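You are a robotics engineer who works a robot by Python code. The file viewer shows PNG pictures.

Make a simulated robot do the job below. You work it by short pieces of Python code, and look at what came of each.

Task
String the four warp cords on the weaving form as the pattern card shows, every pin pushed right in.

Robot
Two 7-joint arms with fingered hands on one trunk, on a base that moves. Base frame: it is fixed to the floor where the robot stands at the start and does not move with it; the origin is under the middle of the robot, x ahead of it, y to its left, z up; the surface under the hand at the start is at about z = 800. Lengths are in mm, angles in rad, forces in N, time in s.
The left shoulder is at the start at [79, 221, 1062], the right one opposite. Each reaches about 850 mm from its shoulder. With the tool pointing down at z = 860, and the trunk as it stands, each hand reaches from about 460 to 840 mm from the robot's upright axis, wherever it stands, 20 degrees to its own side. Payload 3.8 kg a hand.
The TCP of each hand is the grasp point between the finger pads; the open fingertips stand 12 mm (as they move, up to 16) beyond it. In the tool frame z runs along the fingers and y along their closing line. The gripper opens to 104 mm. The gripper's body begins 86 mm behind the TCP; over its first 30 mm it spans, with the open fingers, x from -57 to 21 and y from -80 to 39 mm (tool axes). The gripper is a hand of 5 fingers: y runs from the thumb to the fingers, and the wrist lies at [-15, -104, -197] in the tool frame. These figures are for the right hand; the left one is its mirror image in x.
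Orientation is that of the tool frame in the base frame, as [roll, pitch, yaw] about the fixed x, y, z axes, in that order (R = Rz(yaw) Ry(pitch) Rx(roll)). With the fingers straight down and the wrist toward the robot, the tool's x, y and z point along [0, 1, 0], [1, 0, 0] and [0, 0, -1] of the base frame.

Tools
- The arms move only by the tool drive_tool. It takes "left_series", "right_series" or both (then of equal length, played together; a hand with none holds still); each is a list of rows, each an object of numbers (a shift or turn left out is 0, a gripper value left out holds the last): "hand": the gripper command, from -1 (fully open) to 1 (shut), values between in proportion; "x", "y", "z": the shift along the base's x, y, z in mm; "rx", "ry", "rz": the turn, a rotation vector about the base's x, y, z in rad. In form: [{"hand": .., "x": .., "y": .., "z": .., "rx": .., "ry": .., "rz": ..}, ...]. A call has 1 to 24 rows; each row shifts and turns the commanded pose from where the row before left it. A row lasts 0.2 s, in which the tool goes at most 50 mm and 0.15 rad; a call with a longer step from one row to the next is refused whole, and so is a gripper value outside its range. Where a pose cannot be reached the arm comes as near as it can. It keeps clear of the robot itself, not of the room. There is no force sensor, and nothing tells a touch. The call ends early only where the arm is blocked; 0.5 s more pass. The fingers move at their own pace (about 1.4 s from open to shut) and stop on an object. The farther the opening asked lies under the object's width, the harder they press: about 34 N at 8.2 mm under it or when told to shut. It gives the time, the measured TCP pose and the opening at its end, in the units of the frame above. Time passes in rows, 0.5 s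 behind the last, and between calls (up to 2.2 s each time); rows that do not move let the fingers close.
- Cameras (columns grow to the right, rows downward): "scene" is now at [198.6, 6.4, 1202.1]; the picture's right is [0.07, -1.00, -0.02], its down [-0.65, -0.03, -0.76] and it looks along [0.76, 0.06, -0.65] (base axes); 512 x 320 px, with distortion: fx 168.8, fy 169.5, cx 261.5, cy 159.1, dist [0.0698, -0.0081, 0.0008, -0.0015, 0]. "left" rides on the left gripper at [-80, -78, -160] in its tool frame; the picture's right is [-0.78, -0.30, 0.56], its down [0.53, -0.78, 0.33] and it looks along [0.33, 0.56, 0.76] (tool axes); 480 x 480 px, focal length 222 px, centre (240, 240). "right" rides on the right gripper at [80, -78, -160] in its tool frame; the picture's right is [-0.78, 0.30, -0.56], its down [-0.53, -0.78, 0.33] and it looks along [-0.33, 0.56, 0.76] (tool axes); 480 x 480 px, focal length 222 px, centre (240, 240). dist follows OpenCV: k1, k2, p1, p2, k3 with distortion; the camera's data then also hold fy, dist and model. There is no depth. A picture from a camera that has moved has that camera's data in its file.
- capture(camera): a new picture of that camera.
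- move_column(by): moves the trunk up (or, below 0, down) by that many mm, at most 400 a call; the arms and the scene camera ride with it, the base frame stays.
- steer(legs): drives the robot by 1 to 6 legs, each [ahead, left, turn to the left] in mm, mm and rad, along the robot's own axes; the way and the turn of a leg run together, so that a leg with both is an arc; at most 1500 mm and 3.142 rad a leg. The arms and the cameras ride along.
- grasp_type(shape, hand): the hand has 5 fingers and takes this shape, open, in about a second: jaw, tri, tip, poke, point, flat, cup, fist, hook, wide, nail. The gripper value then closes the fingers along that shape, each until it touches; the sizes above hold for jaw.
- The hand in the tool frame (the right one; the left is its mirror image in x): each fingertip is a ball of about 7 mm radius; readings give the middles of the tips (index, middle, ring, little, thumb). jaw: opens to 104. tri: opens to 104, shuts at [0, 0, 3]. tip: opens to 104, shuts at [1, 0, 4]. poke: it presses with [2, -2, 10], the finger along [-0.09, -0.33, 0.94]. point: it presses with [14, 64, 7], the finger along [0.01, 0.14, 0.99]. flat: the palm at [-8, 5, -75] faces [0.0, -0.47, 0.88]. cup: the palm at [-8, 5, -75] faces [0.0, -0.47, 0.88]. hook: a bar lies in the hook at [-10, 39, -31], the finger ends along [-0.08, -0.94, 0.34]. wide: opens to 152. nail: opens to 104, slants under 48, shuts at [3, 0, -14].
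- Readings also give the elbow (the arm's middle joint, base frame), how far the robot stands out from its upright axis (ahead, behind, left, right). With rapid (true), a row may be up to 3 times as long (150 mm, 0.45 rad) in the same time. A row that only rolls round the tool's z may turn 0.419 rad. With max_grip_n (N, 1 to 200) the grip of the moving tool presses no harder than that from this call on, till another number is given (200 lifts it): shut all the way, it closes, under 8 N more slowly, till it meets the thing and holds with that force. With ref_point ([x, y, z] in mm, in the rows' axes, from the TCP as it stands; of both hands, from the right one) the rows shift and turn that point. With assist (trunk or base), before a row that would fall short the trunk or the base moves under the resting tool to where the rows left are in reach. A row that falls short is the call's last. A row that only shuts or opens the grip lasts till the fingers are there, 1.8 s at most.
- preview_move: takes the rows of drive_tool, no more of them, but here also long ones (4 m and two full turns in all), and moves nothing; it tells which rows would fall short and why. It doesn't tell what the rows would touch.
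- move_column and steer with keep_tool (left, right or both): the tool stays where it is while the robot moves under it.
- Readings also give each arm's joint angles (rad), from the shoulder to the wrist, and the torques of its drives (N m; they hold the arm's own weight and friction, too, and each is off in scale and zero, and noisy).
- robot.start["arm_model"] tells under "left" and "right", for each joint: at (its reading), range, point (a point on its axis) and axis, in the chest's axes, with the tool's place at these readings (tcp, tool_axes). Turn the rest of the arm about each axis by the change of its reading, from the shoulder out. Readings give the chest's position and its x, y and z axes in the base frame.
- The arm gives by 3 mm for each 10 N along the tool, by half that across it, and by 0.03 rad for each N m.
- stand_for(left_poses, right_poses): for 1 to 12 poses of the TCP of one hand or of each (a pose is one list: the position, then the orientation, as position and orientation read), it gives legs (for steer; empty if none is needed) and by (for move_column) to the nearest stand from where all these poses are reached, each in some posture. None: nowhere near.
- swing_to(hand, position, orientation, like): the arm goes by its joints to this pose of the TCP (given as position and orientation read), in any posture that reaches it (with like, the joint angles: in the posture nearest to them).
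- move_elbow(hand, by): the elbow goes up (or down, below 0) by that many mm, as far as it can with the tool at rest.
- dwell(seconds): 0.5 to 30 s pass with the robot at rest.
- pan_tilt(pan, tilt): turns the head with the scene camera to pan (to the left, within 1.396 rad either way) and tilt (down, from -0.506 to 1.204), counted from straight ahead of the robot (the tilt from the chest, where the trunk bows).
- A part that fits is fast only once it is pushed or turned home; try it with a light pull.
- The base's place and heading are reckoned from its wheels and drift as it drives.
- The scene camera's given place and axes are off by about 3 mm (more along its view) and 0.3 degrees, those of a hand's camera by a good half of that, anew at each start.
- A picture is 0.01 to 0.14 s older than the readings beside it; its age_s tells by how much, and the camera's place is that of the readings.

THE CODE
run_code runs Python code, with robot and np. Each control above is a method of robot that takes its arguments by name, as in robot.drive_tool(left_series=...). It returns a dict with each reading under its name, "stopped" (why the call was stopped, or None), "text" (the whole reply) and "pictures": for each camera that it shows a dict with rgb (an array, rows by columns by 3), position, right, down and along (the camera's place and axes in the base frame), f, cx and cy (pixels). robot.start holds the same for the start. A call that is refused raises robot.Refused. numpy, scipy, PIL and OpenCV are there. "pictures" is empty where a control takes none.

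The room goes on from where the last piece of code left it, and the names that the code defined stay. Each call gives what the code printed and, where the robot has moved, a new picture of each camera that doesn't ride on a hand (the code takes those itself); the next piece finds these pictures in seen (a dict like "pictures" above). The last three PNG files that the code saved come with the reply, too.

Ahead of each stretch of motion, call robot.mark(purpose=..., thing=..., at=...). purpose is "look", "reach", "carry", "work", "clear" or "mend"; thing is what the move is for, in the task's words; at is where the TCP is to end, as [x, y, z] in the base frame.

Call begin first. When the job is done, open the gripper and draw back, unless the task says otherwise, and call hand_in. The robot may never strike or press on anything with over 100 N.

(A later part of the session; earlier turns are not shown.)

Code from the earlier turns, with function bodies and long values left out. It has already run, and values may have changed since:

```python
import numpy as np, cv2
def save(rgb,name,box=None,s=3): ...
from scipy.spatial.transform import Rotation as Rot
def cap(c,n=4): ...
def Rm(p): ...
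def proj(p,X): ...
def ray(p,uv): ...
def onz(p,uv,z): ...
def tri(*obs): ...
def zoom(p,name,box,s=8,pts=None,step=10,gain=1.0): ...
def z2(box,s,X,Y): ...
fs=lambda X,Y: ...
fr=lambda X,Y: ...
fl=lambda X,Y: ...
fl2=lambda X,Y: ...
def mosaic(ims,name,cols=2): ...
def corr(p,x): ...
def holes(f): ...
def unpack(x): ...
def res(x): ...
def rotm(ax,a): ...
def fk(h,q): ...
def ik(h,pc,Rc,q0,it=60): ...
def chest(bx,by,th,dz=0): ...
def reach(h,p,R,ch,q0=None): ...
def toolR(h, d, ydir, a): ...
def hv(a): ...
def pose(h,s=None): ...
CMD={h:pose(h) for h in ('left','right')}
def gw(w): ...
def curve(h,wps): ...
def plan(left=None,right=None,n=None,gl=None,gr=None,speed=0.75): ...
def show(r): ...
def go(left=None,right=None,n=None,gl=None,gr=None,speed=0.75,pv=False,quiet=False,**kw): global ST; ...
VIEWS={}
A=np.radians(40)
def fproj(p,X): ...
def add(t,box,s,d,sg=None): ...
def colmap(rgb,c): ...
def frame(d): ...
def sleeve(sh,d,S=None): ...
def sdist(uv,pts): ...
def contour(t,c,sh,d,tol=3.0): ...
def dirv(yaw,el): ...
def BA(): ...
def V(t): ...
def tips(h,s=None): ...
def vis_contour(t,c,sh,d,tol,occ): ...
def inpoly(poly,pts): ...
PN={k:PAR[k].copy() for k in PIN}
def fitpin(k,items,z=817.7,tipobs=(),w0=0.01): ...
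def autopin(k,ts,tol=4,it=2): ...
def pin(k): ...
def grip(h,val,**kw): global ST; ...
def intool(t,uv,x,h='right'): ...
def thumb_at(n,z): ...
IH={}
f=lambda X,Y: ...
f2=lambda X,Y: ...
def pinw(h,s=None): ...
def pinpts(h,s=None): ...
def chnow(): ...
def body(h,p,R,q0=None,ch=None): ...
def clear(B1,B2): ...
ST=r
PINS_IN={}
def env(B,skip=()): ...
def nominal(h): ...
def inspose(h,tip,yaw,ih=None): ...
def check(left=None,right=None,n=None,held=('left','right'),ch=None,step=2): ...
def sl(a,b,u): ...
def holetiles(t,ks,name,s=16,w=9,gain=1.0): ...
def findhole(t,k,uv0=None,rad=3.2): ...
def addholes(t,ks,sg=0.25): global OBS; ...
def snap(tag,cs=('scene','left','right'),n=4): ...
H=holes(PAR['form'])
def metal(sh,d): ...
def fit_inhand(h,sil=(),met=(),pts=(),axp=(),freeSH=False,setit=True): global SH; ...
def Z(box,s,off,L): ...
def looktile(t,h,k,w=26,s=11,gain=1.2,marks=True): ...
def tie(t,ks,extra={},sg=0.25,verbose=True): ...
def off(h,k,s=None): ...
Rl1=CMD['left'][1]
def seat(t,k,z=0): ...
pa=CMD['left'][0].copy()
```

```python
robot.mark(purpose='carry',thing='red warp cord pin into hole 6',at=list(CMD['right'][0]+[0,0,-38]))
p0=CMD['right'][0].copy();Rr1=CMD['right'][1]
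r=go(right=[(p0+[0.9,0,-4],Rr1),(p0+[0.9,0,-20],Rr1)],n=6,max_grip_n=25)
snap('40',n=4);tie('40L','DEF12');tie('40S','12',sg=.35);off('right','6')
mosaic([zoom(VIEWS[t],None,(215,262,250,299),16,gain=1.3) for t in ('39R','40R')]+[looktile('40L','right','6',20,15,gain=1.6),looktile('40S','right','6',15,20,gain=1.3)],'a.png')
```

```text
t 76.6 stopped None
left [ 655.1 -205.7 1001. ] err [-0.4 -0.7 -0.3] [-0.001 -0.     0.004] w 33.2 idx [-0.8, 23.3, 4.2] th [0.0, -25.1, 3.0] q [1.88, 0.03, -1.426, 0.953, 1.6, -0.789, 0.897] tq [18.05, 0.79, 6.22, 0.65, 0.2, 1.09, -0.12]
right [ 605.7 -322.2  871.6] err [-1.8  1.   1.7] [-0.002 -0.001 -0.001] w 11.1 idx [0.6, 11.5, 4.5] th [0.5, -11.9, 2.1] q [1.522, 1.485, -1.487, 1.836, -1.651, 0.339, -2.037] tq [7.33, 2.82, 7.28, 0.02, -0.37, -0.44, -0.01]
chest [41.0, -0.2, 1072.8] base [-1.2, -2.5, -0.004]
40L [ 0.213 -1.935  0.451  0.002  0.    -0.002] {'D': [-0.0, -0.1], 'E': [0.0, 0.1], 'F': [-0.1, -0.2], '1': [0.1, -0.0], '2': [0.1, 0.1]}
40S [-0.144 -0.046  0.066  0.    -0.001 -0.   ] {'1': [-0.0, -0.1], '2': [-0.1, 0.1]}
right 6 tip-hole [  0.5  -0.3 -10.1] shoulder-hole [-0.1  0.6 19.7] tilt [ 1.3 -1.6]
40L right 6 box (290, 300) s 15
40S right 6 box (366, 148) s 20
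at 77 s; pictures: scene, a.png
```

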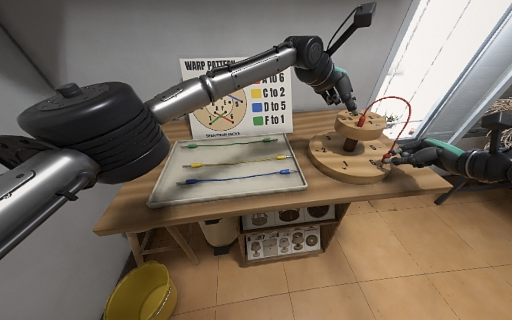

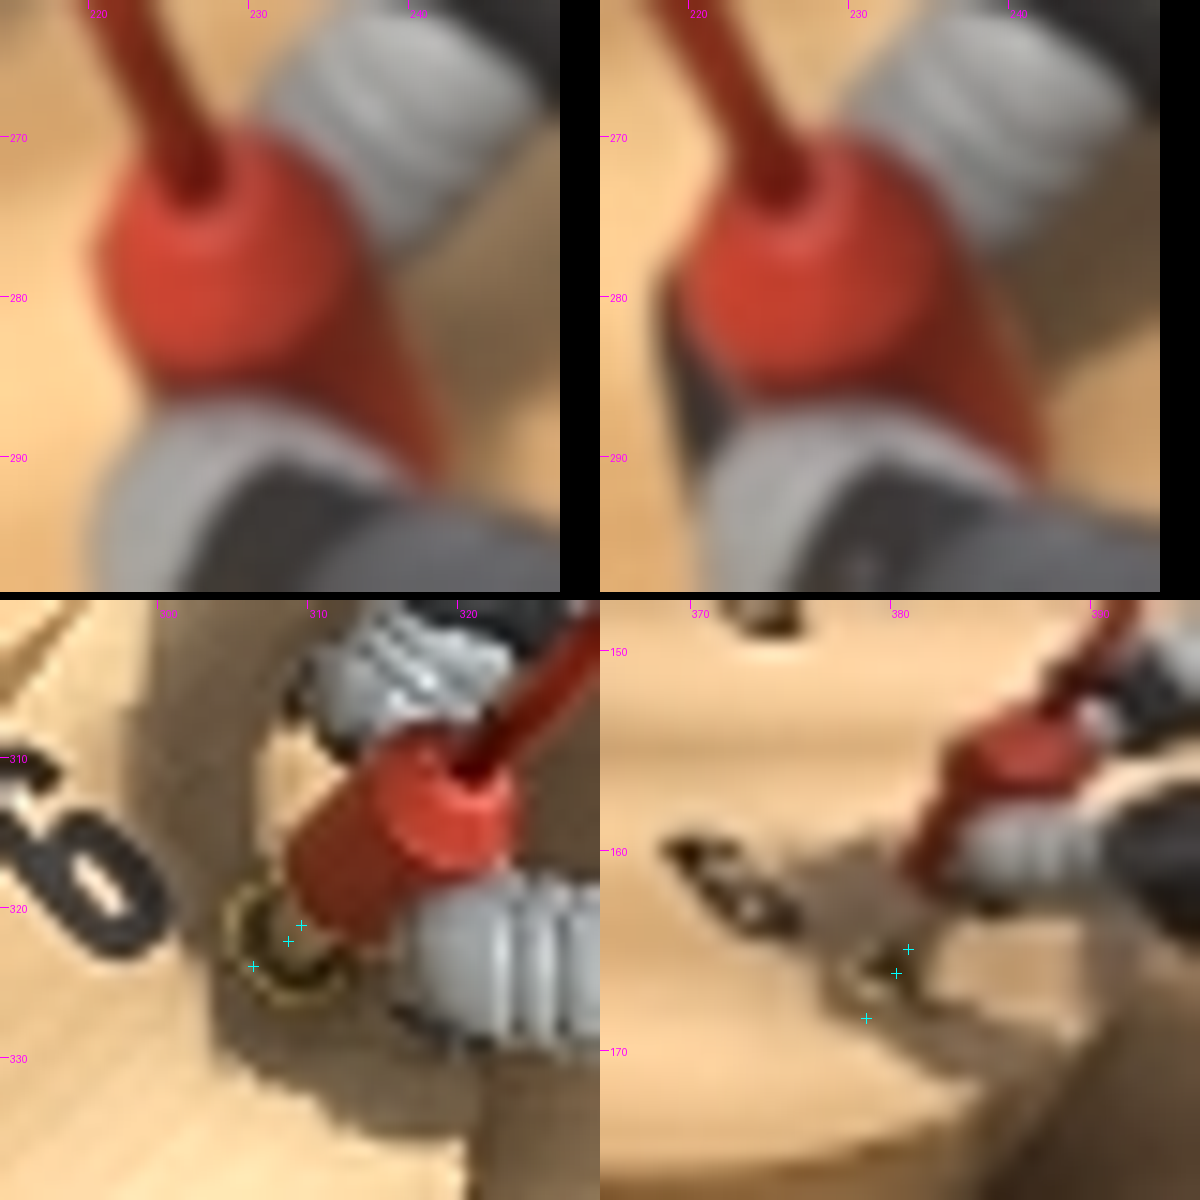

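```python
robot.mark(purpose='work',thing='red pin: push home in hole 6',at=list(CMD['right'][0]+[0,0,-19]))
r=go(right=[(CMD['right'][0]+[0,0,-27],Rr1)],n=7,max_grip_n=30)
snap('41',n=4);tie('41L','DEF12');tie('41S','12',sg=.35);off('right','6')
def seattile(t,k,w=20,s=15,gain=1.4):
    c=fproj(V(t),H[k]+[0,0,10])[0];b=(int(c[0]-w),int(c[1]-w))
    return zoom(VIEWS[t],None,(b[0],b[1],b[0]+2*w,b[1]+2*w),s,pts=fproj(V(t),sleeve(H[k],np.array([0,0,-1.]))[:48:3]),gain=gain)
mosaic([zoom(VIEWS[t],None,(215,262,250,299),16,gain=1.3) for t in ('40R','41R')]+[seattile('41L','6'),seattile('41S','6',12,25)],'a.png')
```

```text
t 78.3 stopped None
left [ 653.6 -205.1 1002.7] err [-1.9 -0.1  1.4] [-0.002 -0.002  0.003] w 33.2 idx [-0.8, 23.3, 4.2] th [0.0, -25.1, 3.0] q [1.88, 0.03, -1.426, 0.953, 1.6, -0.789, 0.897] tq [18.05, 0.8, 6.21, 0.58, 0.14, 1.09, -0.1]
right [ 607.  -323.8  850. ] err [-0.5 -0.6  7.1] [ 0.003 -0.01  -0.   ] w 8.6 idx [1.9, 10.9, 4.2] th [0.6, -11.3, 2.7] q [1.48, 1.468, -1.504, 1.812, -1.667, 0.274, -2.042] tq [2.84, 1.92, 2.92, -0.93, -0.62, 0.81, -0.28]
chest [37.9, -1.1, 1072.7] base [-1.3, -2.5, -0.004]
41L [ 0.61  -0.887 -0.252  0.001  0.001 -0.001] {'D': [-0.1, -0.1], 'E': [0.1, 0.0], 'F': [0.1, -0.0], '1': [-0.0, -0.0], '2': [0.0, 0.0]}
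41S [-0.06   0.006  0.066 -0.    -0.    -0.   ] {'1': [-0.1, -0.1], '2': [0.1, 0.2]}
right 6 tip-hole [  2.3  -1.6 -31.6] shoulder-hole [ 1.3 -0.9 -1.9] tilt [ 1.8 -1.3]
at 78 s; pictures: scene, a.png
```

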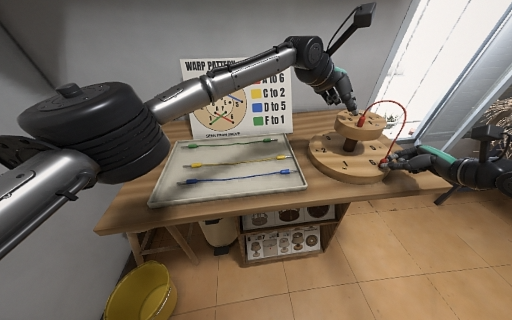

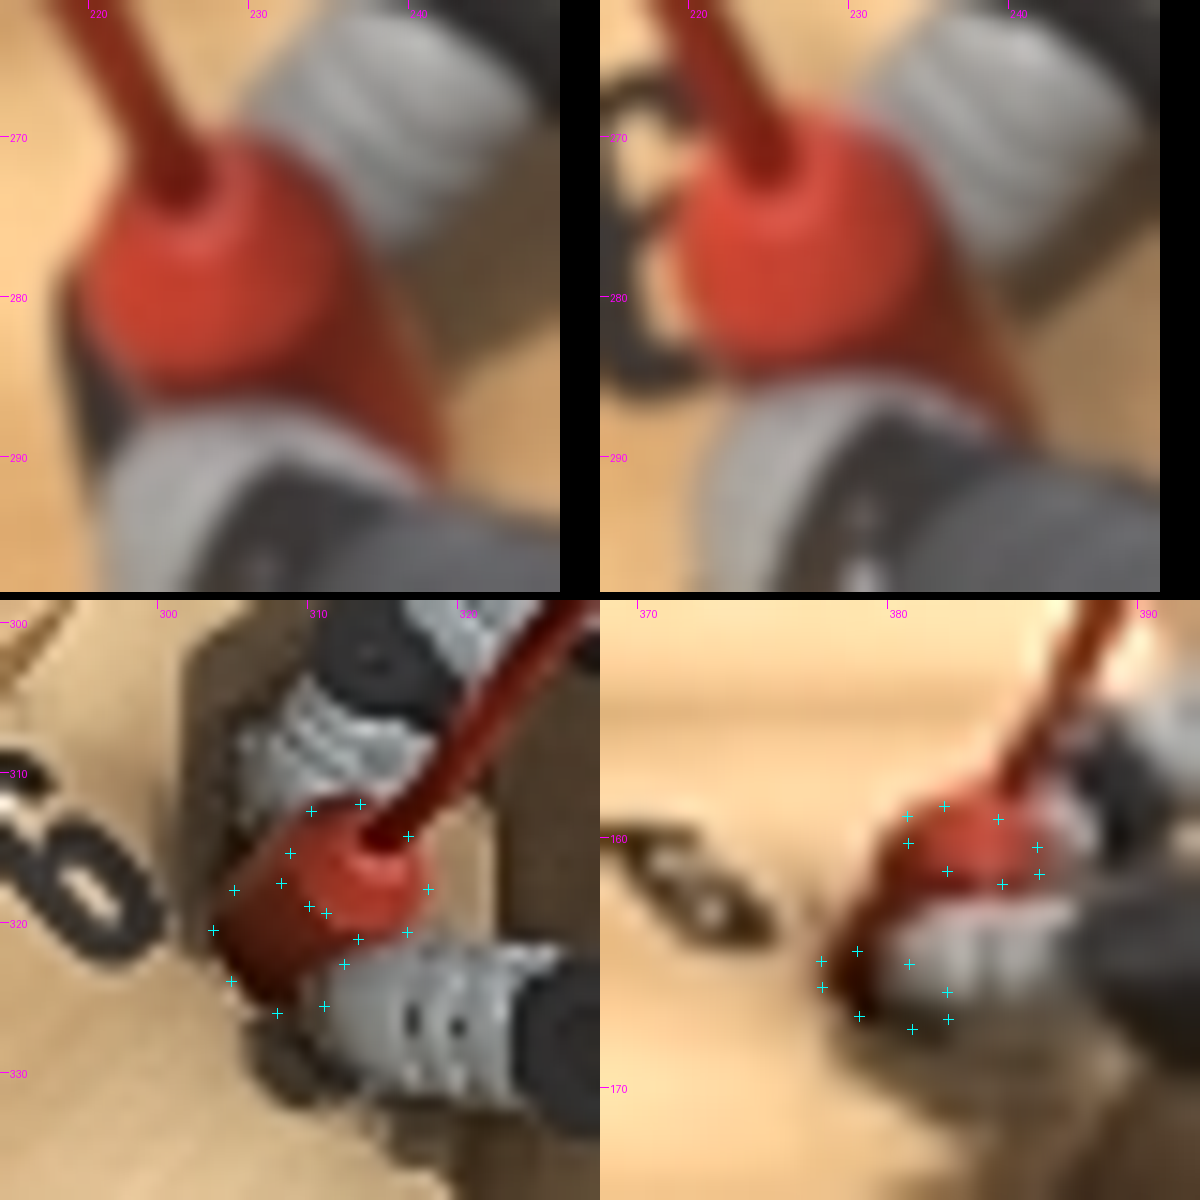

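```python
r=go(right=[(CMD['right'][0]+[0,0,-3],Rr1)],n=2);off('right','6');snap('42',('left',))
robot.mark(purpose='work',thing='red pin in hole 6: light pull',at=[607,-323,853])
pa=CMD['right'][0].copy();pa[2]=853.5
r=go(right=[(pa,Rr1)],n=3);off('right','6');snap('43',('left',))
for t in ('42L','43L'):tie(t,'DEF12')
mosaic([seattile(t,'6') for t in ('41L','42L','43L')],'a.png',3)
```

```text
t 79.0 stopped None
left [ 653.3 -205.3 1002.9] err [-2.2 -0.3  1.6] [-0.002 -0.004  0.004] w 33.2 idx [-0.8, 23.3, 4.2] th [0.0, -25.1, 3.0] q [1.88, 0.03, -1.426, 0.953, 1.6, -0.789, 0.897] tq [17.95, 0.81, 6.25, 0.74, 0.15, 1.11, -0.1]
right [ 607.  -323.8  849.6] err [-0.5 -0.6  9.7] [ 0.    -0.014 -0.001] w 8.7 idx [1.9, 10.9, 4.2] th [0.6, -11.3, 2.7] q [1.478, 1.468, -1.504, 1.812, -1.672, 0.269, -2.037] tq [1.23, 1.17, 1.3, -0.47, -0.72, 1.43, -0.34]
chest [37.7, -1.2, 1072.7] base [-1.2, -2.5, -0.004]
right 6 tip-hole [  2.4  -1.7 -32. ] shoulder-hole [ 1.4 -1.  -2.3] tilt [ 2.  -1.4]
t 79.8 stopped None
left [ 654.6 -205.5 1001.5] err [-0.9 -0.5  0.2] [-0.001 -0.001  0.004] w 33.2 idx [-0.8, 23.3, 4.2] th [0.0, -25.1, 3.0] q [1.881, 0.031, -1.426, 0.955, 1.6, -0.791, 0.897] tq [18.72, 1.3, 6.42, 0.96, 0.19, 1.06, -0.09]
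right [ 606.5 -323.7  852.2] err [-1.  -0.5 -1.3] [-0.003  0.004 -0.002] w 8.5 idx [1.9, 10.9, 4.2] th [-0.8, -10.7, 2.1] q [1.485, 1.471, -1.494, 1.824, -1.686, 0.302, -2.018] tq [9.97, 2.59, 9.45, 0.96, -0.17, -1.29, 0.15]
chest [41.3, -0.2, 1072.9] base [-1.2, -2.5, -0.004]
right 6 tip-hole [  1.1  -1.8 -29.5] shoulder-hole [ 0.6 -1.   0.3] tilt [ 1.  -1.6]
42L [ 0.697 -0.839 -0.262  0.001  0.001 -0.   ] {'D': [-0.1, -0.1], 'E': [0.1, -0.0], 'F': [0.1, -0.0], '1': [-0.0, -0.0], '2': [0.0, 0.0]}
43L [ 0.296 -1.12  -0.667  0.001  0.    -0.   ] {'D': [-0.0, -0.1], 'E': [0.0, -0.0], 'F': [0.0, -0.1], '1': [0.0, 0.1], '2': [-0.0, 0.0]}
at 80 s; pictures: scene, a.png
```

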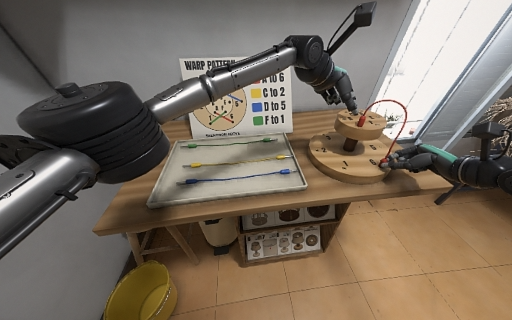

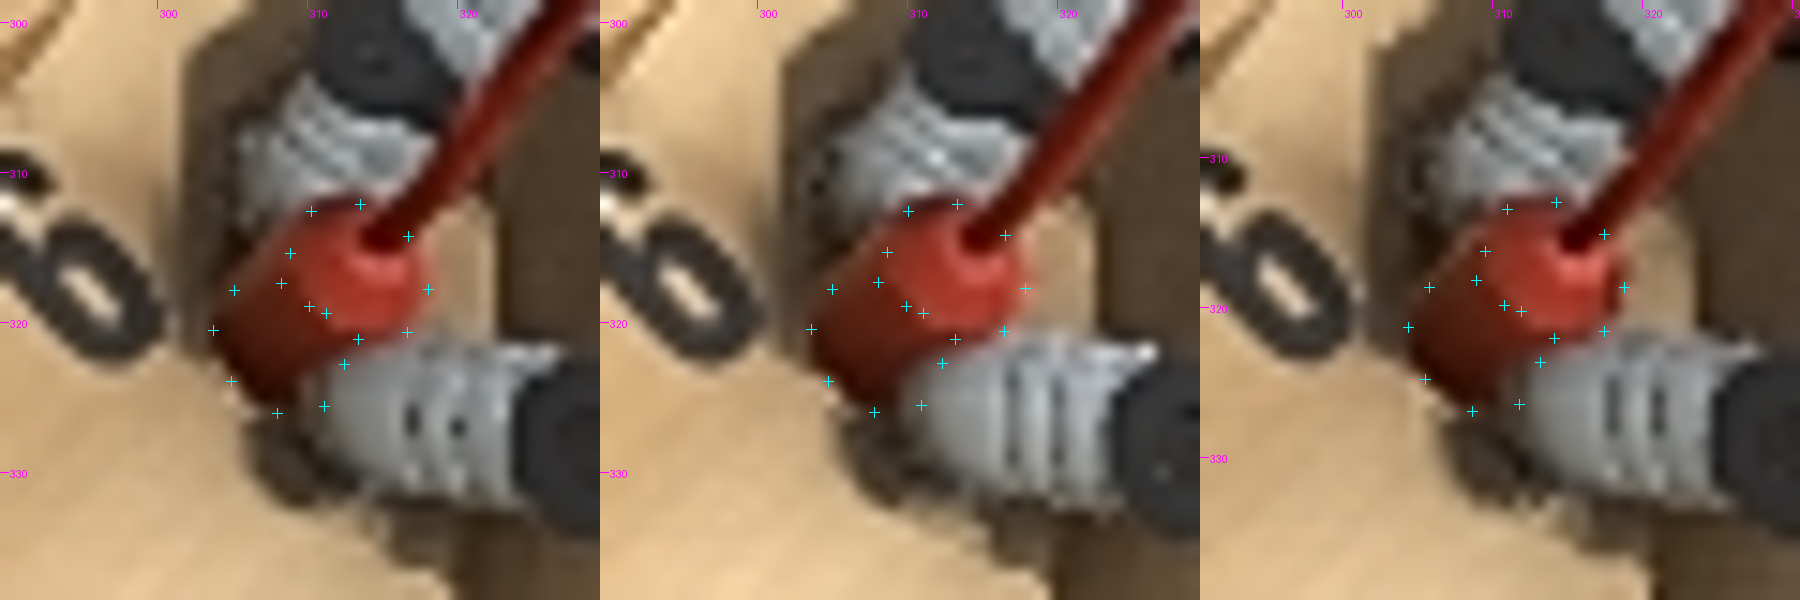

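```python
robot.mark(purpose='clear',thing='red pin in hole 6',at=[585,-355,885])
r=grip('right',gw(32))
r=go(right=[(CMD['right'][0]-Rr1[:,2]*45+[0,0,5],Rr1)],n=4)
PINS_IN['6']=1
snap('44',n=4);tie('44L','DEF12');tie('44R','CEF1');tie('44S','12F',sg=.35)
zoom(VIEWS['44L'],'l.png',(140,140,440,440),3,step=20)
zoom(VIEWS['44R'],'r.png',(0,0,360,360),3,step=20)
zoom(VIEWS['44S'],'s.png',(300,70,440,200),7)
```

```text
t 81.3 stopped None
left [ 654.6 -205.3 1001.5] err [-0.9 -0.3  0.2] [-0.001 -0.001  0.004] w 33.2 idx [-0.8, 23.3, 4.2] th [0.0, -25.1, 3.0] q [1.881, 0.031, -1.426, 0.953, 1.6, -0.789, 0.897] tq [18.16, 0.53, 6.13, 0.69, 0.17, 1.11, -0.13]
right [ 607.5 -321.5  854.8] err [0.  1.7 1.3] [-0.    -0.001 -0.001] w 33.3 idx [-0.2, 23.5, 4.3] th [0.7, -23.8, 2.4] q [1.487, 1.47, -1.491, 1.824, -1.682, 0.302, -2.019] tq [8.52, 3.12, 8.39, -0.04, -0.18, -0.97, 0.07]
chest [41.1, -0.0, 1073.2] base [-1.2, -2.5, -0.004]
t 83.0 stopped None
left [ 654.5 -205.3 1001.5] err [-1.  -0.3  0.2] [-0.001 -0.001  0.004] w 33.2 idx [-0.8, 23.3, 4.2] th [0.0, -25.1, 3.0] q [1.88, 0.031, -1.426, 0.953, 1.6, -0.789, 0.897] tq [18.33, 0.76, 6.17, 0.81, 0.15, 1.11, -0.11]
right [ 592.  -352.9  886.6] err [-0.7  1.7 -0.6] [-0.    -0.001 -0.001] w 33.3 idx [-0.2, 23.5, 4.3] th [0.7, -23.8, 2.4] q [1.508, 1.566, -1.44, 1.833, -1.41, 0.372, -2.276] tq [7.3, 3.05, 8.52, -0.5, -0.04, -1.03, 0.02]
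chest [41.1, -0.0, 1073.2] base [-1.2, -2.5, -0.004]
44L [ 0.244 -1.216 -0.619  0.     0.    -0.   ] {'D': [0.0, -0.1], 'E': [0.0, 0.0], 'F': [0.0, -0.1], '1': [0.0, 0.1], '2': [-0.0, 0.0]}
44R [ 0.35  -0.213  0.791 -0.    -0.    -0.   ] {'C': [-0.2, 0.3], 'E': [0.1, 0.0], 'F': [0.1, -0.2], '1': [-0.0, -0.1]}
44S [-0.12  -0.178 -0.027  0.001 -0.    -0.   ] {'1': [-0.0, -0.0], '2': [-0.1, 0.1], 'F': [0.0, -0.2]}
at 83 s; pictures: scene, l.png, r.png, s.png
```

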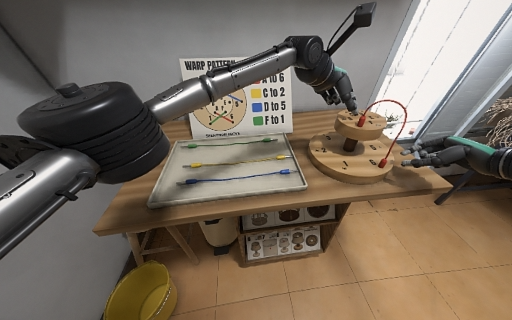

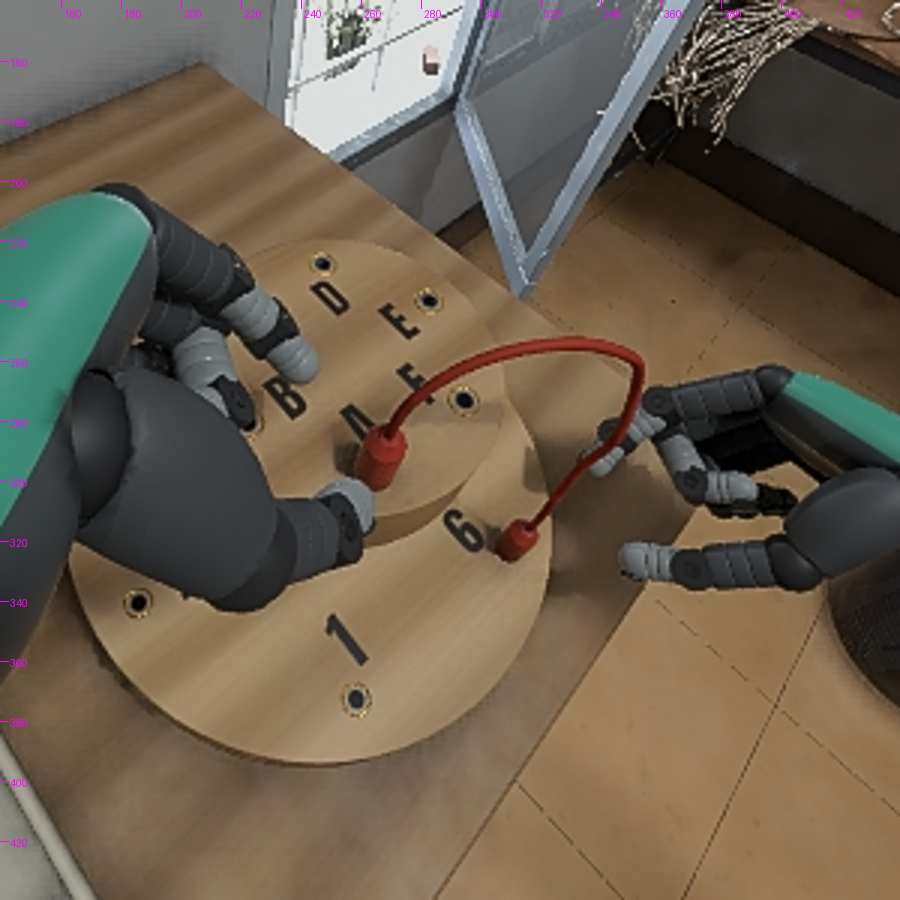

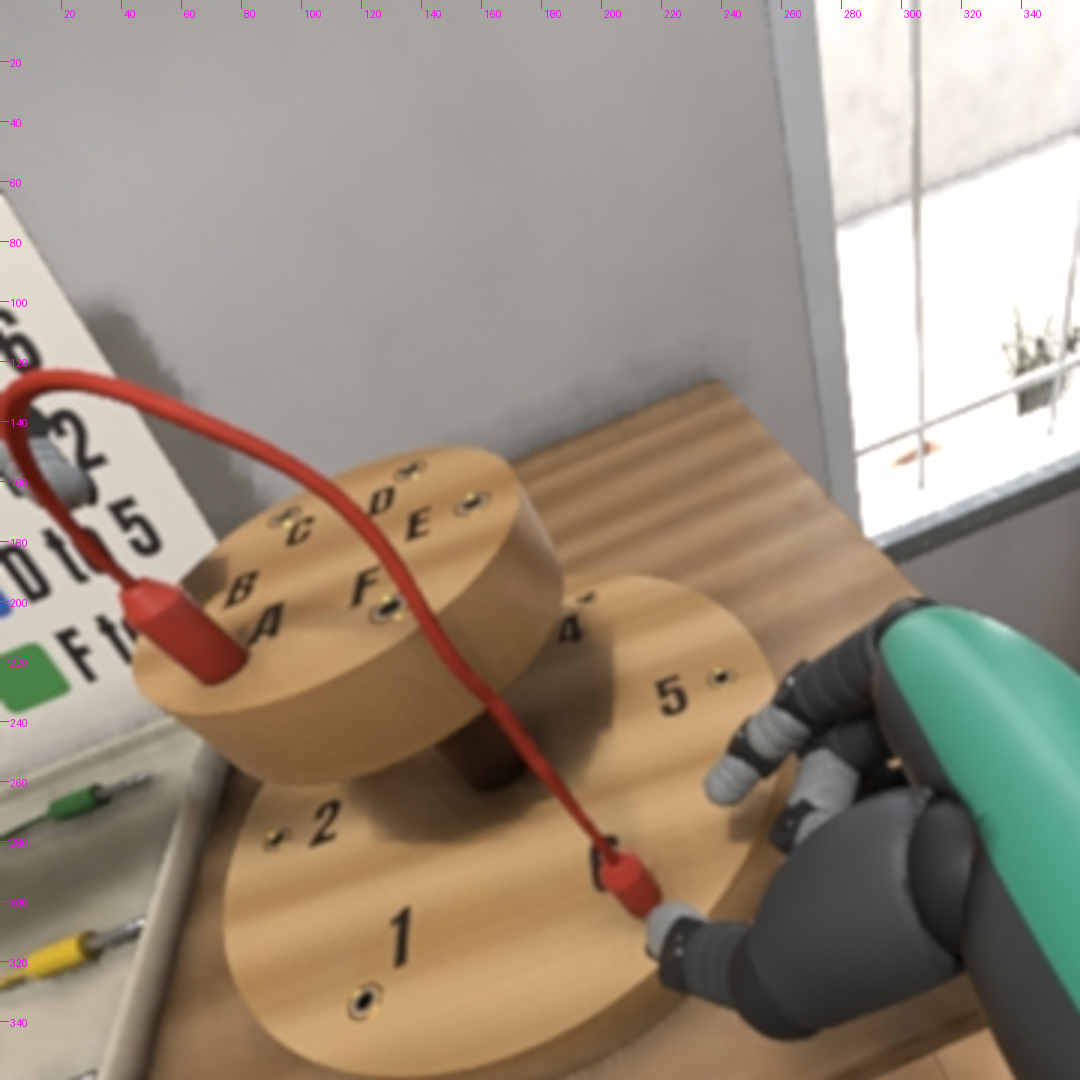

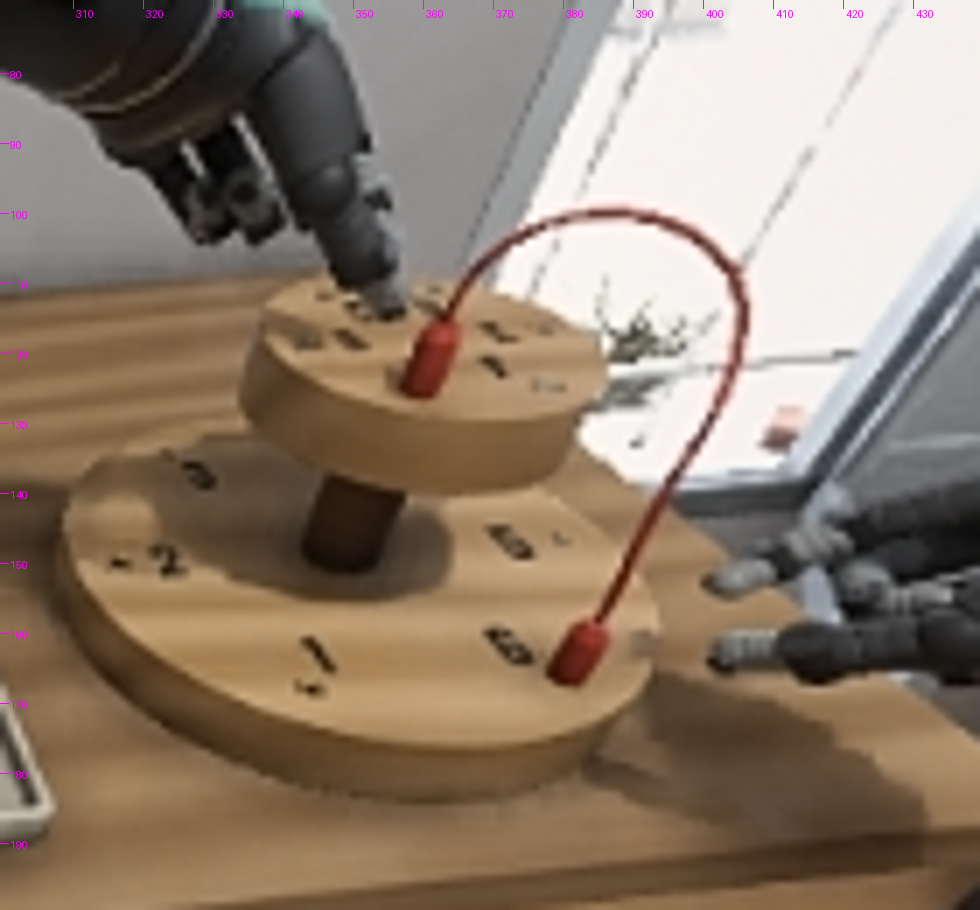

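```python
def dens(L,n=20):
    L=np.array(L);return np.vstack([np.linspace(L[i],L[i+1],n,endpoint=False) for i in range(len(L)-1)]+[L[-1:]])
cl=Z((140,140),3,(0,0),[(388,430),(420,392),(480,360),(560,344),(615,350),(639,372),(630,415),(612,447),(575,482),(528,528)])
cs=dens(Z((300,70),7,(0,0),[(442,320),(470,275),(530,228),(605,212),(680,228),(735,275),(744,330),(722,405),(670,485),(598,622)]))
cr=dens(Z((0,0),3,(0,0),[(138,588),(70,520),(15,445),(18,395),(70,380),(190,415),(320,485),(385,555),(440,650),(500,720),(612,858)]))
RED=[]
for uv in cl:
    best=None
    for u2 in cs:
        X,e=tri((V('44L'),uv),(V('44S'),u2));c=np.abs(e).sum()+np.linalg.norm(cr-fproj(V('44R'),X)[0],axis=1).min()*0.3
        if best is None or c<best[0]:best=(c,X)
    RED.append(best[1]);print(np.round(best[0],1),best[1].round())
RED=dens(RED,3);print(np.linalg.norm(np.diff(RED,axis=0),axis=1).sum())
```

```text
0.5 [ 648. -233.  984.]
0.5 [ 647. -239. 1005.]
1.0 [ 641. -251. 1022.]
0.2 [ 632. -273. 1027.]
0.2 [ 624. -292. 1021.]
0.3 [ 619. -310. 1003.]
0.2 [ 612. -316.  979.]
0.2 [ 609. -316.  959.]
0.7 [ 609. -316.  926.]
0.6 [ 608. -319.  868.]
252.6624780887546
at 83 s; pictures: none, as the robot has not moved
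```

```python
def loop(top,low):
    a0=H['A'][:2];e0=H['6'][:2]-a0;e0/=np.linalg.norm(e0);a1=H[top][:2];e1=H[low][:2]-a1;e1/=np.linalg.norm(e1)
    s=(RED[:,:2]-a0)@e0;return np.column_stack([a1+np.outer(s,e1),RED[:,2]])
LOOPS={'r':RED,'y':loop('C','2'),'b':loop('D','5'),'g':loop('F','1')};HO={'r':'A6','y':'C2','b':'D5','g':'F1'}
HB=[(0,11,3,7,'itip'),(0,-12,2,8,'ttip'),(0,22,-14,9,'idip'),(2,34,-36,10,'ipip'),(4,24,-60,10,'iprox'),(0,-25,-20,11,'thumb'),(0,-35,-45,13,'thumb2'),(0,-45,-70,18,'thbase'),(-9,12,-33,9,'mid'),(-14,32,-40,10,'midp'),(-25,8,-42,9,'ring'),(-30,30,-45,10,'ringp'),(-38,8,-48,9,'lit'),(-47,26,-53,10,'litp'),(-40,0,-85,20,'palm'),(0,5,-85,20,'palm'),(-17,-35,-110,36,'palm'),(-15,-68,-150,42,'flange'),(-15,-104,-197,48,'wrist'),(80,-80,-166,24,'cam'),(45,-80,-165,14,'camarm')]
def handB(h,p,R):
    s=1 if h=='right' else -1
    return [(p+R@[s*a,b,c],r_,nm) for a,b,c,r_,nm in HB]
def softclear(B,done):
    hard=(999,);soft=(999,)
    for c in done:
        for k in HO[c]:
            seg=H[k]+np.outer(np.linspace(0,28,5),[0,0,1])
            hard=min([hard]+[(round(np.linalg.norm(seg-p,axis=1).min()-r_-7),nm,k) for p,r_,nm in B])
        soft=min([soft]+[(round(np.linalg.norm(LOOPS[c]-p,axis=1).min()-r_-2),nm,c) for p,r_,nm in B])
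    return hard,soft
for h,k,done in [('right','C','r'),('right','C','rb'),('left','C','rb'),('left','D','r'),('left','D','ry'),('right','D','ry'),('left','2','r'),('right','5','r'),('right','F','ryb'),('left','1','ryb')]:
    s=''
    for yw in (-80,-60,-40,-20,0,20,40,60):
        hs_=[];ss=[]
        for dz in (-29.7,-10,10):
            p,R=inspose(h,H[k]+[0,0,dz],yw,nominal(h));a,b=softclear(handB(h,p,R),done);hs_.append(a);ss.append(b)
        s+='  %d:%d/%d(%s,%s)'%(yw,min(hs_)[0],min(ss)[0],min(ss)[1],min(ss)[2])
    print(h,k,done,s)
for base in [(0,0,0),(70,0,0),(110,-30,0),(130,-40,0.1),(110,-60,0.1),(150,-40,0.17),(150,-80,0.17)]:
    ch=chest(*base);out=[]
    for k in ('yR','yL','bR','bL','gR','gL'):
        g,d=pin(k);h='right' if k[1]=='R' else 'left'
        q,e,mg=reach(h,g,toolR(h,d,[1,0,0],A),ch);out.append('%s %s'%(k,'%.2f'%mg if e<0.01 else 'X'))
    print(base,out);out=[]
    for h,ks in (('left','2D1'),('right','C5F')):
        for k in ks:
            s=''
            for yw in (-60,-40,-20,0,20,40,60):
                q,e,mg=reach(h,*inspose(h,H[k]+[0,0,-10],yw,nominal(h)),ch);s+=(str(min(9,int(mg*10))) if e<0.01 else '.')
            out.append(k+':'+s)
    print('    ',out)
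```

```text
right C r   -80:-12/-17(palm,r)  -60:6/-24(palm,r)  -40:12/-26(palm,r)  -20:24/-2(flange,r)  0:40/34(flange,r)  20:53/57(thumb,r)  40:63/67(thumb,r)  60:66/70(ttip,r)
right C rb   -80:-12/-17(palm,r)  -60:3/-24(palm,r)  -40:-7/-26(palm,r)  -20:-7/-7(iprox,b)  0:-12/-17(palm,b)  20:4/-24(palm,b)  40:-1/-10(thbase,b)  60:-1/-5(thumb2,b)
left C rb   -80:16/20(idip,b)  -60:25/29(idip,b)  -40:29/32(itip,b)  -20:32/36(itip,b)  0:36/40(itip,b)  20:35/38(thumb2,r)  40:20/15(thbase,r)  60:12/-2(thbase,r)
left D r   -80:81/84(ttip,r)  -60:77/81(ttip,r)  -40:68/72(thumb,r)  -20:55/58(thbase,r)  0:36/33(thbase,r)  20:21/13(thbase,r)  40:5/-11(palm,r)  60:-8/-33(palm,r)
left D ry   -80:12/16(thumb,y)  -60:4/7(thumb2,y)  -40:-2/-10(thumb2,y)  -20:2/-11(thbase,y)  0:-1/-33(palm,y)  20:-12/-20(palm,y)  40:-11/-11(palm,r)  60:-8/-33(palm,r)
right D ry   -80:9/-35(palm,r)  -60:24/-25(palm,r)  -40:28/3(palm,r)  -20:32/35(flange,r)  0:36/40(ttip,y)  20:35/39(itip,y)  40:31/35(itip,y)  60:28/31(itip,y)
left 2 r   -80:79/98(ipip,r)  -60:90/110(ipip,r)  -40:95/119(idip,r)  -20:98/122(ttip,r)  0:94/118(thumb,r)  20:89/111(thumb,r)  40:80/98(thbase,r)  60:63/73(cam,r)
right 5 r   -80:9/-18(cam,r)  -60:29/8(cam,r)  -40:47/41(cam,r)  -20:66/70(thbase,r)  0:78/83(thumb,r)  20:86/91(ttip,r)  40:90/94(ttip,r)  60:94/98(ttip,r)
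right F ryb   -80:15/-6(thumb,r)  -60:25/-7(ring,r)  -40:28/-7(thumb,r)  -20:32/-11(thumb,r)  0:36/-5(thumb2,r)  20:35/-2(litp,b)  40:24/-16(palm,b)  60:9/-12(palm,b)
left 1 ryb   -80:2/-26(palm,y)  -60:-4/-13(palm,y)  -40:2/6(palm,y)  -20:20/25(litp,y)  0:39/45(ringp,y)  20:53/58(ipip,y)  40:65/70(ipip,y)  60:70/84(idip,y)
(0, 0, 0) ['yR 0.38', 'yL 0.30', 'bR 0.48', 'bL 0.20', 'gR X', 'gL 0.52']
     ['2:..45531', 'D:.......', '1:.355320', 'C:4692...', '5:273....', 'F:4682...']
(70, 0, 0) ['yR 0.45', 'yL 0.21', 'bR 0.43', 'bL 0.14', 'gR 0.11', 'gL 0.39']
     ['2:.466531', 'D:...21..', '1:256531.', 'C:3574...', '5:164....', 'F:23530..']
(110, -30, 0) ['yR 0.37', 'yL 0.17', 'bR 0.37', 'bL 0.06', 'gR 0.10', 'gL 0.37']
     ['2:3677631', 'D:..3431.', '1:466541.', 'C:34551..', '5:1450...', 'F:01341..']
(130, -40, 0.1) ['yR 0.40', 'yL 0.19', 'bR 0.36', 'bL 0.10', 'gR 0.27', 'gL 0.38']
     ['2:2577531', 'D:..2320.', '1:456531.', 'C:22462..', '5:035....', 'F:.0230..']
(110, -60, 0.1) ['yR 0.40', 'yL 0.23', 'bR 0.36', 'bL 0.11', 'gR 0.16', 'gL 0.43']
     ['2:1577631', 'D:..2321.', '1:4675420', 'C:33462..', '5:0361...', 'F:00242..']
(150, -40, 0.17) ['yR 0.37', 'yL 0.20', 'bR 0.34', 'bL 0.13', 'gR 0.39', 'gL 0.37']
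     ['2:2566530', 'D:..2210.', '1:356531.', 'C:11252..', '5:024....', 'F:..13...']
(150, -80, 0.17) ['yR 0.36', 'yL 0.22', 'bR 0.32', 'bL 0.10', 'gR 0.26', 'gL 0.42']
     ['2:3576531', 'D:..3321.', '1:466441.', 'C:112430.', '5:013....', 'F:..0200.']
at 83 s; pictures: none, as the robot has not moved
```

```python
for h,k,done in [('right','2','rb'),('left','C','rb'),('left','D','r'),('right','5','r')]:
    s=''
    for yw in (-120,-100,-80,-60,-40,-20,0):
        e_=[];ss=[]
        for dz in (-29.7,-10,10):
            p,R=inspose(h,H[k]+[0,0,dz],yw,nominal(h));B=handB(h,p,R);e_.append(env(B,('itip','ttip')));ss.append(softclear(B,done)[1])
        s+='  %d:%s/%d'%(yw,min(e_),min(ss)[0])
    print(h,k,s)
for base in [(70,0,0),(90,-20,0),(110,-30,0),(110,-20,0.05),(130,-40,0.1),(110,0,0)]:
    ch=chest(*base);out=[]
    for k in ('yR','yL','bR','bL','gR','gL'):
        g,d=pin(k);h='right' if k[1]=='R' else 'left'
        q,e,mg=reach(h,g,toolR(h,d,[1,0,0],A),ch);out.append('%s %s'%(k,'%.2f'%mg if e<0.01 else 'X'))
    print(base,out);out=[]
    for h,k,ys in (('left','C',(-60,-45,-30,-15,0)),('left','D',(-30,-15,0,15)),('right','2',(-120,-105,-90,-75)),('right','5',(-45,-30,-15,0)),('right','F',(-15,0,15,30))):
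            s=''
            for yw in ys:
                q,e,mg=reach(h,*inspose(h,H[k]+[0,0,-10],yw,nominal(h)),ch);s+=(str(min(9,int(mg*10))) if e<0.01 else '.')
            out.append(k+':'+s)
    print('    ',out)
print('base wheel',tri((V('0L'),(410,403)),(V('0R'),(40,426))),[onz(V('32L'),uv,z).round() for uv,z in (((322,433),150),((325,448),330))])
print('cabinet foot',[onz(V('0S'),uv,0).round() for uv in ((243,268),(320,251))],'bucket',[onz(V('0S'),uv,280).round() for uv in ((168,280),(150,260),(105,310))])
print('table edge',[onz(V('0S'),z2((80,100),4,*uv),804).round() for uv in [(50,522),(1495,344)]])
```

```text
right 2   -120:(12, 'ringp', 'low')/86  -100:(4, 'litp', 'low')/76  -80:(1, 'ipip', 'top')/63  -60:(-7, 'ipip', 'top')/44  -40:(-15, 'iprox', 'top')/27  -20:(-27, 'palm', 'top')/11  0:(-46, 'palm', 'top')/-16
left C   -120:(14, 'ringp', 'top')/-6  -100:(16, 'idip', 'top')/8  -80:(16, 'idip', 'top')/20  -60:(16, 'idip', 'top')/29  -40:(16, 'idip', 'top')/32  -20:(17, 'idip', 'top')/36  0:(17, 'idip', 'top')/40
left D   -120:(16, 'idip', 'top')/89  -100:(16, 'idip', 'top')/88  -80:(17, 'idip', 'top')/84  -60:(17, 'idip', 'top')/81  -40:(17, 'idip', 'top')/72  -20:(16, 'lit', 'top')/58  0:(9, 'lit', 'top')/33
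right 5   -120:(-45, 'flange', 'top')/-25  -100:(-22, 'thbase', 'top')/-27  -80:(-2, 'palm', 'pin6')/-18  -60:(16, 'idip', 'low')/8  -40:(16, 'idip', 'low')/41  -20:(16, 'idip', 'low')/70  0:(16, 'idip', 'low')/83
(70, 0, 0) ['yR 0.45', 'yL 0.21', 'bR 0.43', 'bL 0.14', 'gR 0.11', 'gL 0.39']
     ['C:...34', 'D:.022', '2:1233', '5:482.', 'F:630.']
(90, -20, 0) ['yR 0.40', 'yL 0.19', 'bR 0.41', 'bL 0.10', 'gR 0.09', 'gL 0.39']
     ['C:..345', 'D:.333', '2:1233', '5:3630', 'F:541.']
(110, -30, 0) ['yR 0.37', 'yL 0.17', 'bR 0.37', 'bL 0.06', 'gR 0.10', 'gL 0.37']
     ['C:..455', 'D:2343', '2:1223', '5:3640', 'F:4420']
(110, -20, 0.05) ['yR 0.44', 'yL 0.19', 'bR 0.38', 'bL 0.11', 'gR 0.23', 'gL 0.37']
     ['C:..244', 'D:.232', '2:1223', '5:3510', 'F:422.']
(130, -40, 0.1) ['yR 0.40', 'yL 0.19', 'bR 0.36', 'bL 0.10', 'gR 0.27', 'gL 0.38']
     ['C:..344', 'D:1332', '2:1222', '5:242.', 'F:2300']
(110, 0, 0) ['yR 0.46', 'yL 0.16', 'bR 0.40', 'bL 0.11', 'gR 0.22', 'gL 0.34']
     ['C:..344', 'D:0232', '2:1223', '5:3630', 'F:441.']
base wheel (array([ 666.668,    1.09 , 2563.188]), [array([ 7., 35.]), array([ 31.4, -29. ])]) [array([ 207., -228.,  150.]), array([ 229., -184.,  330.])]
cabinet foot [array([563., 164.,   0.]), array([ 691., -324.,    0.])] bucket [array([419., 456., 280.]), array([493., 583., 280.]), array([318., 654., 280.])]
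table edge [array([384., 426., 804.]), array([ 571., -503.,  804.])]
at 83 s; pictures: none, as the robot has not moved
```

```python
def hcheck(left=None,right=None,n=None,done='r',held=(),step=2):
    out,end,G=plan(left,right,n);cur={h:CMD[h] for h in CMD};q={h:np.array(ST[h+'_joint angles']) for h in CMD};N=len(list(out.values())[0]);ch=chnow()
    for i in range(N):
        for h in CMD:
            if h+'_series' in out:
                w=out[h+'_series'][i];cur[h]=(cur[h][0]+[w['x'],w['y'],w['z']],Rot.from_rotvec([w['rx'],w['ry'],w['rz']]).as_matrix()@cur[h][1])
        if i%step and i<N-1:continue
        B={};s='%2d'%i;bk={}
        for h in CMD:
            p,R=cur[h];b,e,mg=body(h,p,R,q[h],ch);q[h]=reach(h,p,R,ch,q[h])[0];sh,d=IH[h];B[h]=handB(h,p,R)+b[12:]
            if h in held:B[h]+=[(p+R@(sh+d*u),3,'pin') for u in (10,27)]
            bk[h]=p+R@(sh-d*32);a_,b_=softclear(B[h],done);s+=' | %s %s m%.2f%s %s %s'%(h[0],p.round(),mg,' X' if e>0.01 else '',env(B[h]),b_)
        print(s,clear(B['left'],B['right']),'span %d'%np.linalg.norm(bk['left']-bk['right']) if len(held)==2 else '')
g,d=pin('bR');RpR=toolR('right',d,[1,0,0],A);gl_,dl=pin('bL');RpL=toolR('left',dl,[1,0,0],A);print(g,gl_)
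Rr2=toolR('right',hv(np.radians(-88)),[1,0,0],np.radians(10));Rl2=toolR('left',hv(np.radians(95)),[1,0,0],0)
WL=[([620,-110,1040],sl(CMD['left'][1],Rl2,0.15)),([450,265,1010],Rl2)]
WR=[([525,-345,920],sl(CMD['right'][1],Rr2,0.15)),([478,-200,960],sl(CMD['right'][1],Rr2,0.6)),([468,-70,950],Rr2)]
hcheck(WL,WR,15);go(WL,WR,15,pv=True)
```

```text
[587.887 -34.83  817.746] [532.356 243.137 817.665]
 0 | l [ 651. -193. 1008.] m0.44 (27, 'itip', 'pinA') (33, 'itip', 'r') | r [ 581. -354.  892.] m0.64 (27, 'itip', 'pin6') (33, 'itip', 'r') (190, 'ttip', 'ttip') 
 2 | l [ 629. -133. 1037.] m0.63 (92, 'itip', 'pinA') (98, 'itip', 'r') | r [ 532. -347.  916.] m0.45 (65, 'itip', 'pin6') (65, 'itip', 'r') (245, 'ttip', 'ttip') 
 4 | l [ 601.  -62. 1040.] m0.81 (156, 'itip', 'top') (170, 'itip', 'r') | r [ 506. -320.  936.] m0.31 (92, 'itip', 'pin6') (72, 'ipip', 'r') (275, 'ttip', 'itip') 
 6 | l [ 571.    8. 1039.] m0.73 (204, 'itip', 'table') (245, 'itip', 'r') | r [ 488. -262.  952.] m0.18 (108, 'ipip', 'top') (90, 'ipip', 'r') (234, 'cam', 'cam') 
 8 | l [ 539.   80. 1036.] m0.58 (201, 'itip', 'table') (321, 'itip', 'r') | r [ 478. -202.  960.] m0.13 (121, 'ipip', 'top') (121, 'litp', 'r') (188, 'cam', 'cam') 
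10 | l [ 506.  152. 1030.] m0.42 (194, 'itip', 'table') (399, 'idip', 'r') | r [ 472. -150.  959.] m0.16 (140, 'ringp', 'top') (145, 'litp', 'r') (155, 'cam', 'cam') 
12 | l [ 470.  225. 1019.] m0.28 (183, 'itip', 'table') (474, 'cam', 'r') | r [469. -98. 955.] m0.25 (120, 'itip', 'table') (170, 'litp', 'r') (126, 'cam', 'cam') 
14 | l [ 450.  265. 1010.] m0.20 (175, 'itip', 'table') (500, 'cam', 'r') | r [468. -70. 950.] m0.33 (115, 'itip', 'table') (189, 'litp', 'r') (115, 'cam', 'cam') 
15 rows every row is in reach
left fingertips at the last pose, as now bent (base frame): [[474.0, 267.0, 1005.0], [445.0, 273.0, 1056.0], [441.0, 289.0, 1064.0], [439.0, 300.0, 1072.0], [425.0, 262.0, 1006.0]]
right fingertips at the last pose, as now bent (base frame): [[490.0, -69.0, 945.0], [463.0, -69.0, 997.0], [460.0, -84.0, 1008.0], [460.0, -95.0, 1017.0], [443.0, -70.0, 946.0]]
at 83 s; pictures: scene
```

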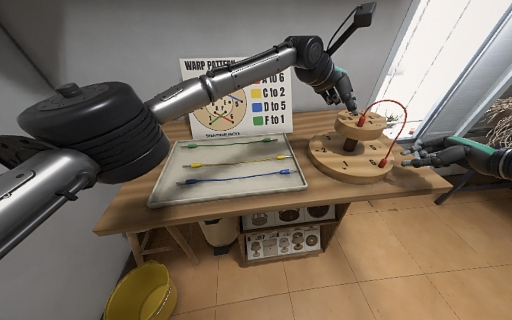

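```python
robot.mark(purpose='reach',thing='blue warp cord, right pin',at=list(g+[0,0,3]))
r=go(WL,WR,15,gl=gw(22),gr=gw(22),max_grip_n=200)
r=robot.steer(legs=[[110,-8,0]]);ST=r;print(r['stopped'])
for h in CMD:CMD[h]=pose(h)
show(r)
snap('45',n=6)
pts=np.vstack([[PN[k][:3] for k in PN if k[0]!='r'],list(H.values())])
zoom(VIEWS['45L'],'l.png',(0,0,480,480),2,step=40,pts=fproj(V('45L'),pts))
zoom(VIEWS['45R'],'r.png',(0,0,480,480),2,step=40,pts=fproj(V('45R'),pts))
zoom(VIEWS['45S'],'s.png',(100,80,460,280),4,step=20,pts=fproj(V('45S'),pts))
```

```text
t 86.6 stopped None
left [ 449.4  264.5 1008.9] err [-0.6 -0.5 -1.1] [-0.002  0.     0.004] w 22.6 idx [-0.3, 17.9, 4.8] th [-0.4, -18.6, 3.2] q [2.204, 1.422, -1.475, 2.314, 1.407, -1.527, 0.97] tq [7.89, -3.57, 5.9, -1.78, -0.46, 0.45, -0.06]
right [467.  -67.7 948.7] err [-1.   2.3 -1.3] [ 0.001 -0.001  0.   ] w 20.6 idx [-0.2, 19.0, 3.9] th [-0.3, -19.0, 3.5] q [1.911, 0.653, -1.403, 2.183, -2.046, 1.785, -1.808] tq [11.18, 0.23, 6.91, -1.32, -0.91, -0.04, 0.08]
chest [39.9, 0.6, 1075.0] base [-1.2, -2.5, -0.004]
None
t 88.3 stopped None
left [ 561.6  255.2 1009.3] err [0. 0. 0.] [0. 0. 0.] w 22.6 idx [-0.3, 17.9, 4.8] th [-0.4, -18.6, 3.2] q [2.206, 1.421, -1.475, 2.313, 1.407, -1.527, 0.97] tq [7.08, -2.63, 5.7, -1.28, -0.61, 0.64, -0.02]
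right [577.2 -76.4 949.9] err [0. 0. 0.] [0. 0. 0.] w 20.6 idx [-0.2, 19.0, 3.9] th [-0.3, -19.0, 3.5] q [1.911, 0.654, -1.403, 2.183, -2.046, 1.784, -1.808] tq [10.99, -0.25, 6.85, -1.39, -0.97, -0.05, 0.13]
chest [150.4, -8.6, 1074.8] base [111.8, -8.0, -0.003]
at 88 s; pictures: scene, l.png, r.png, s.png
```

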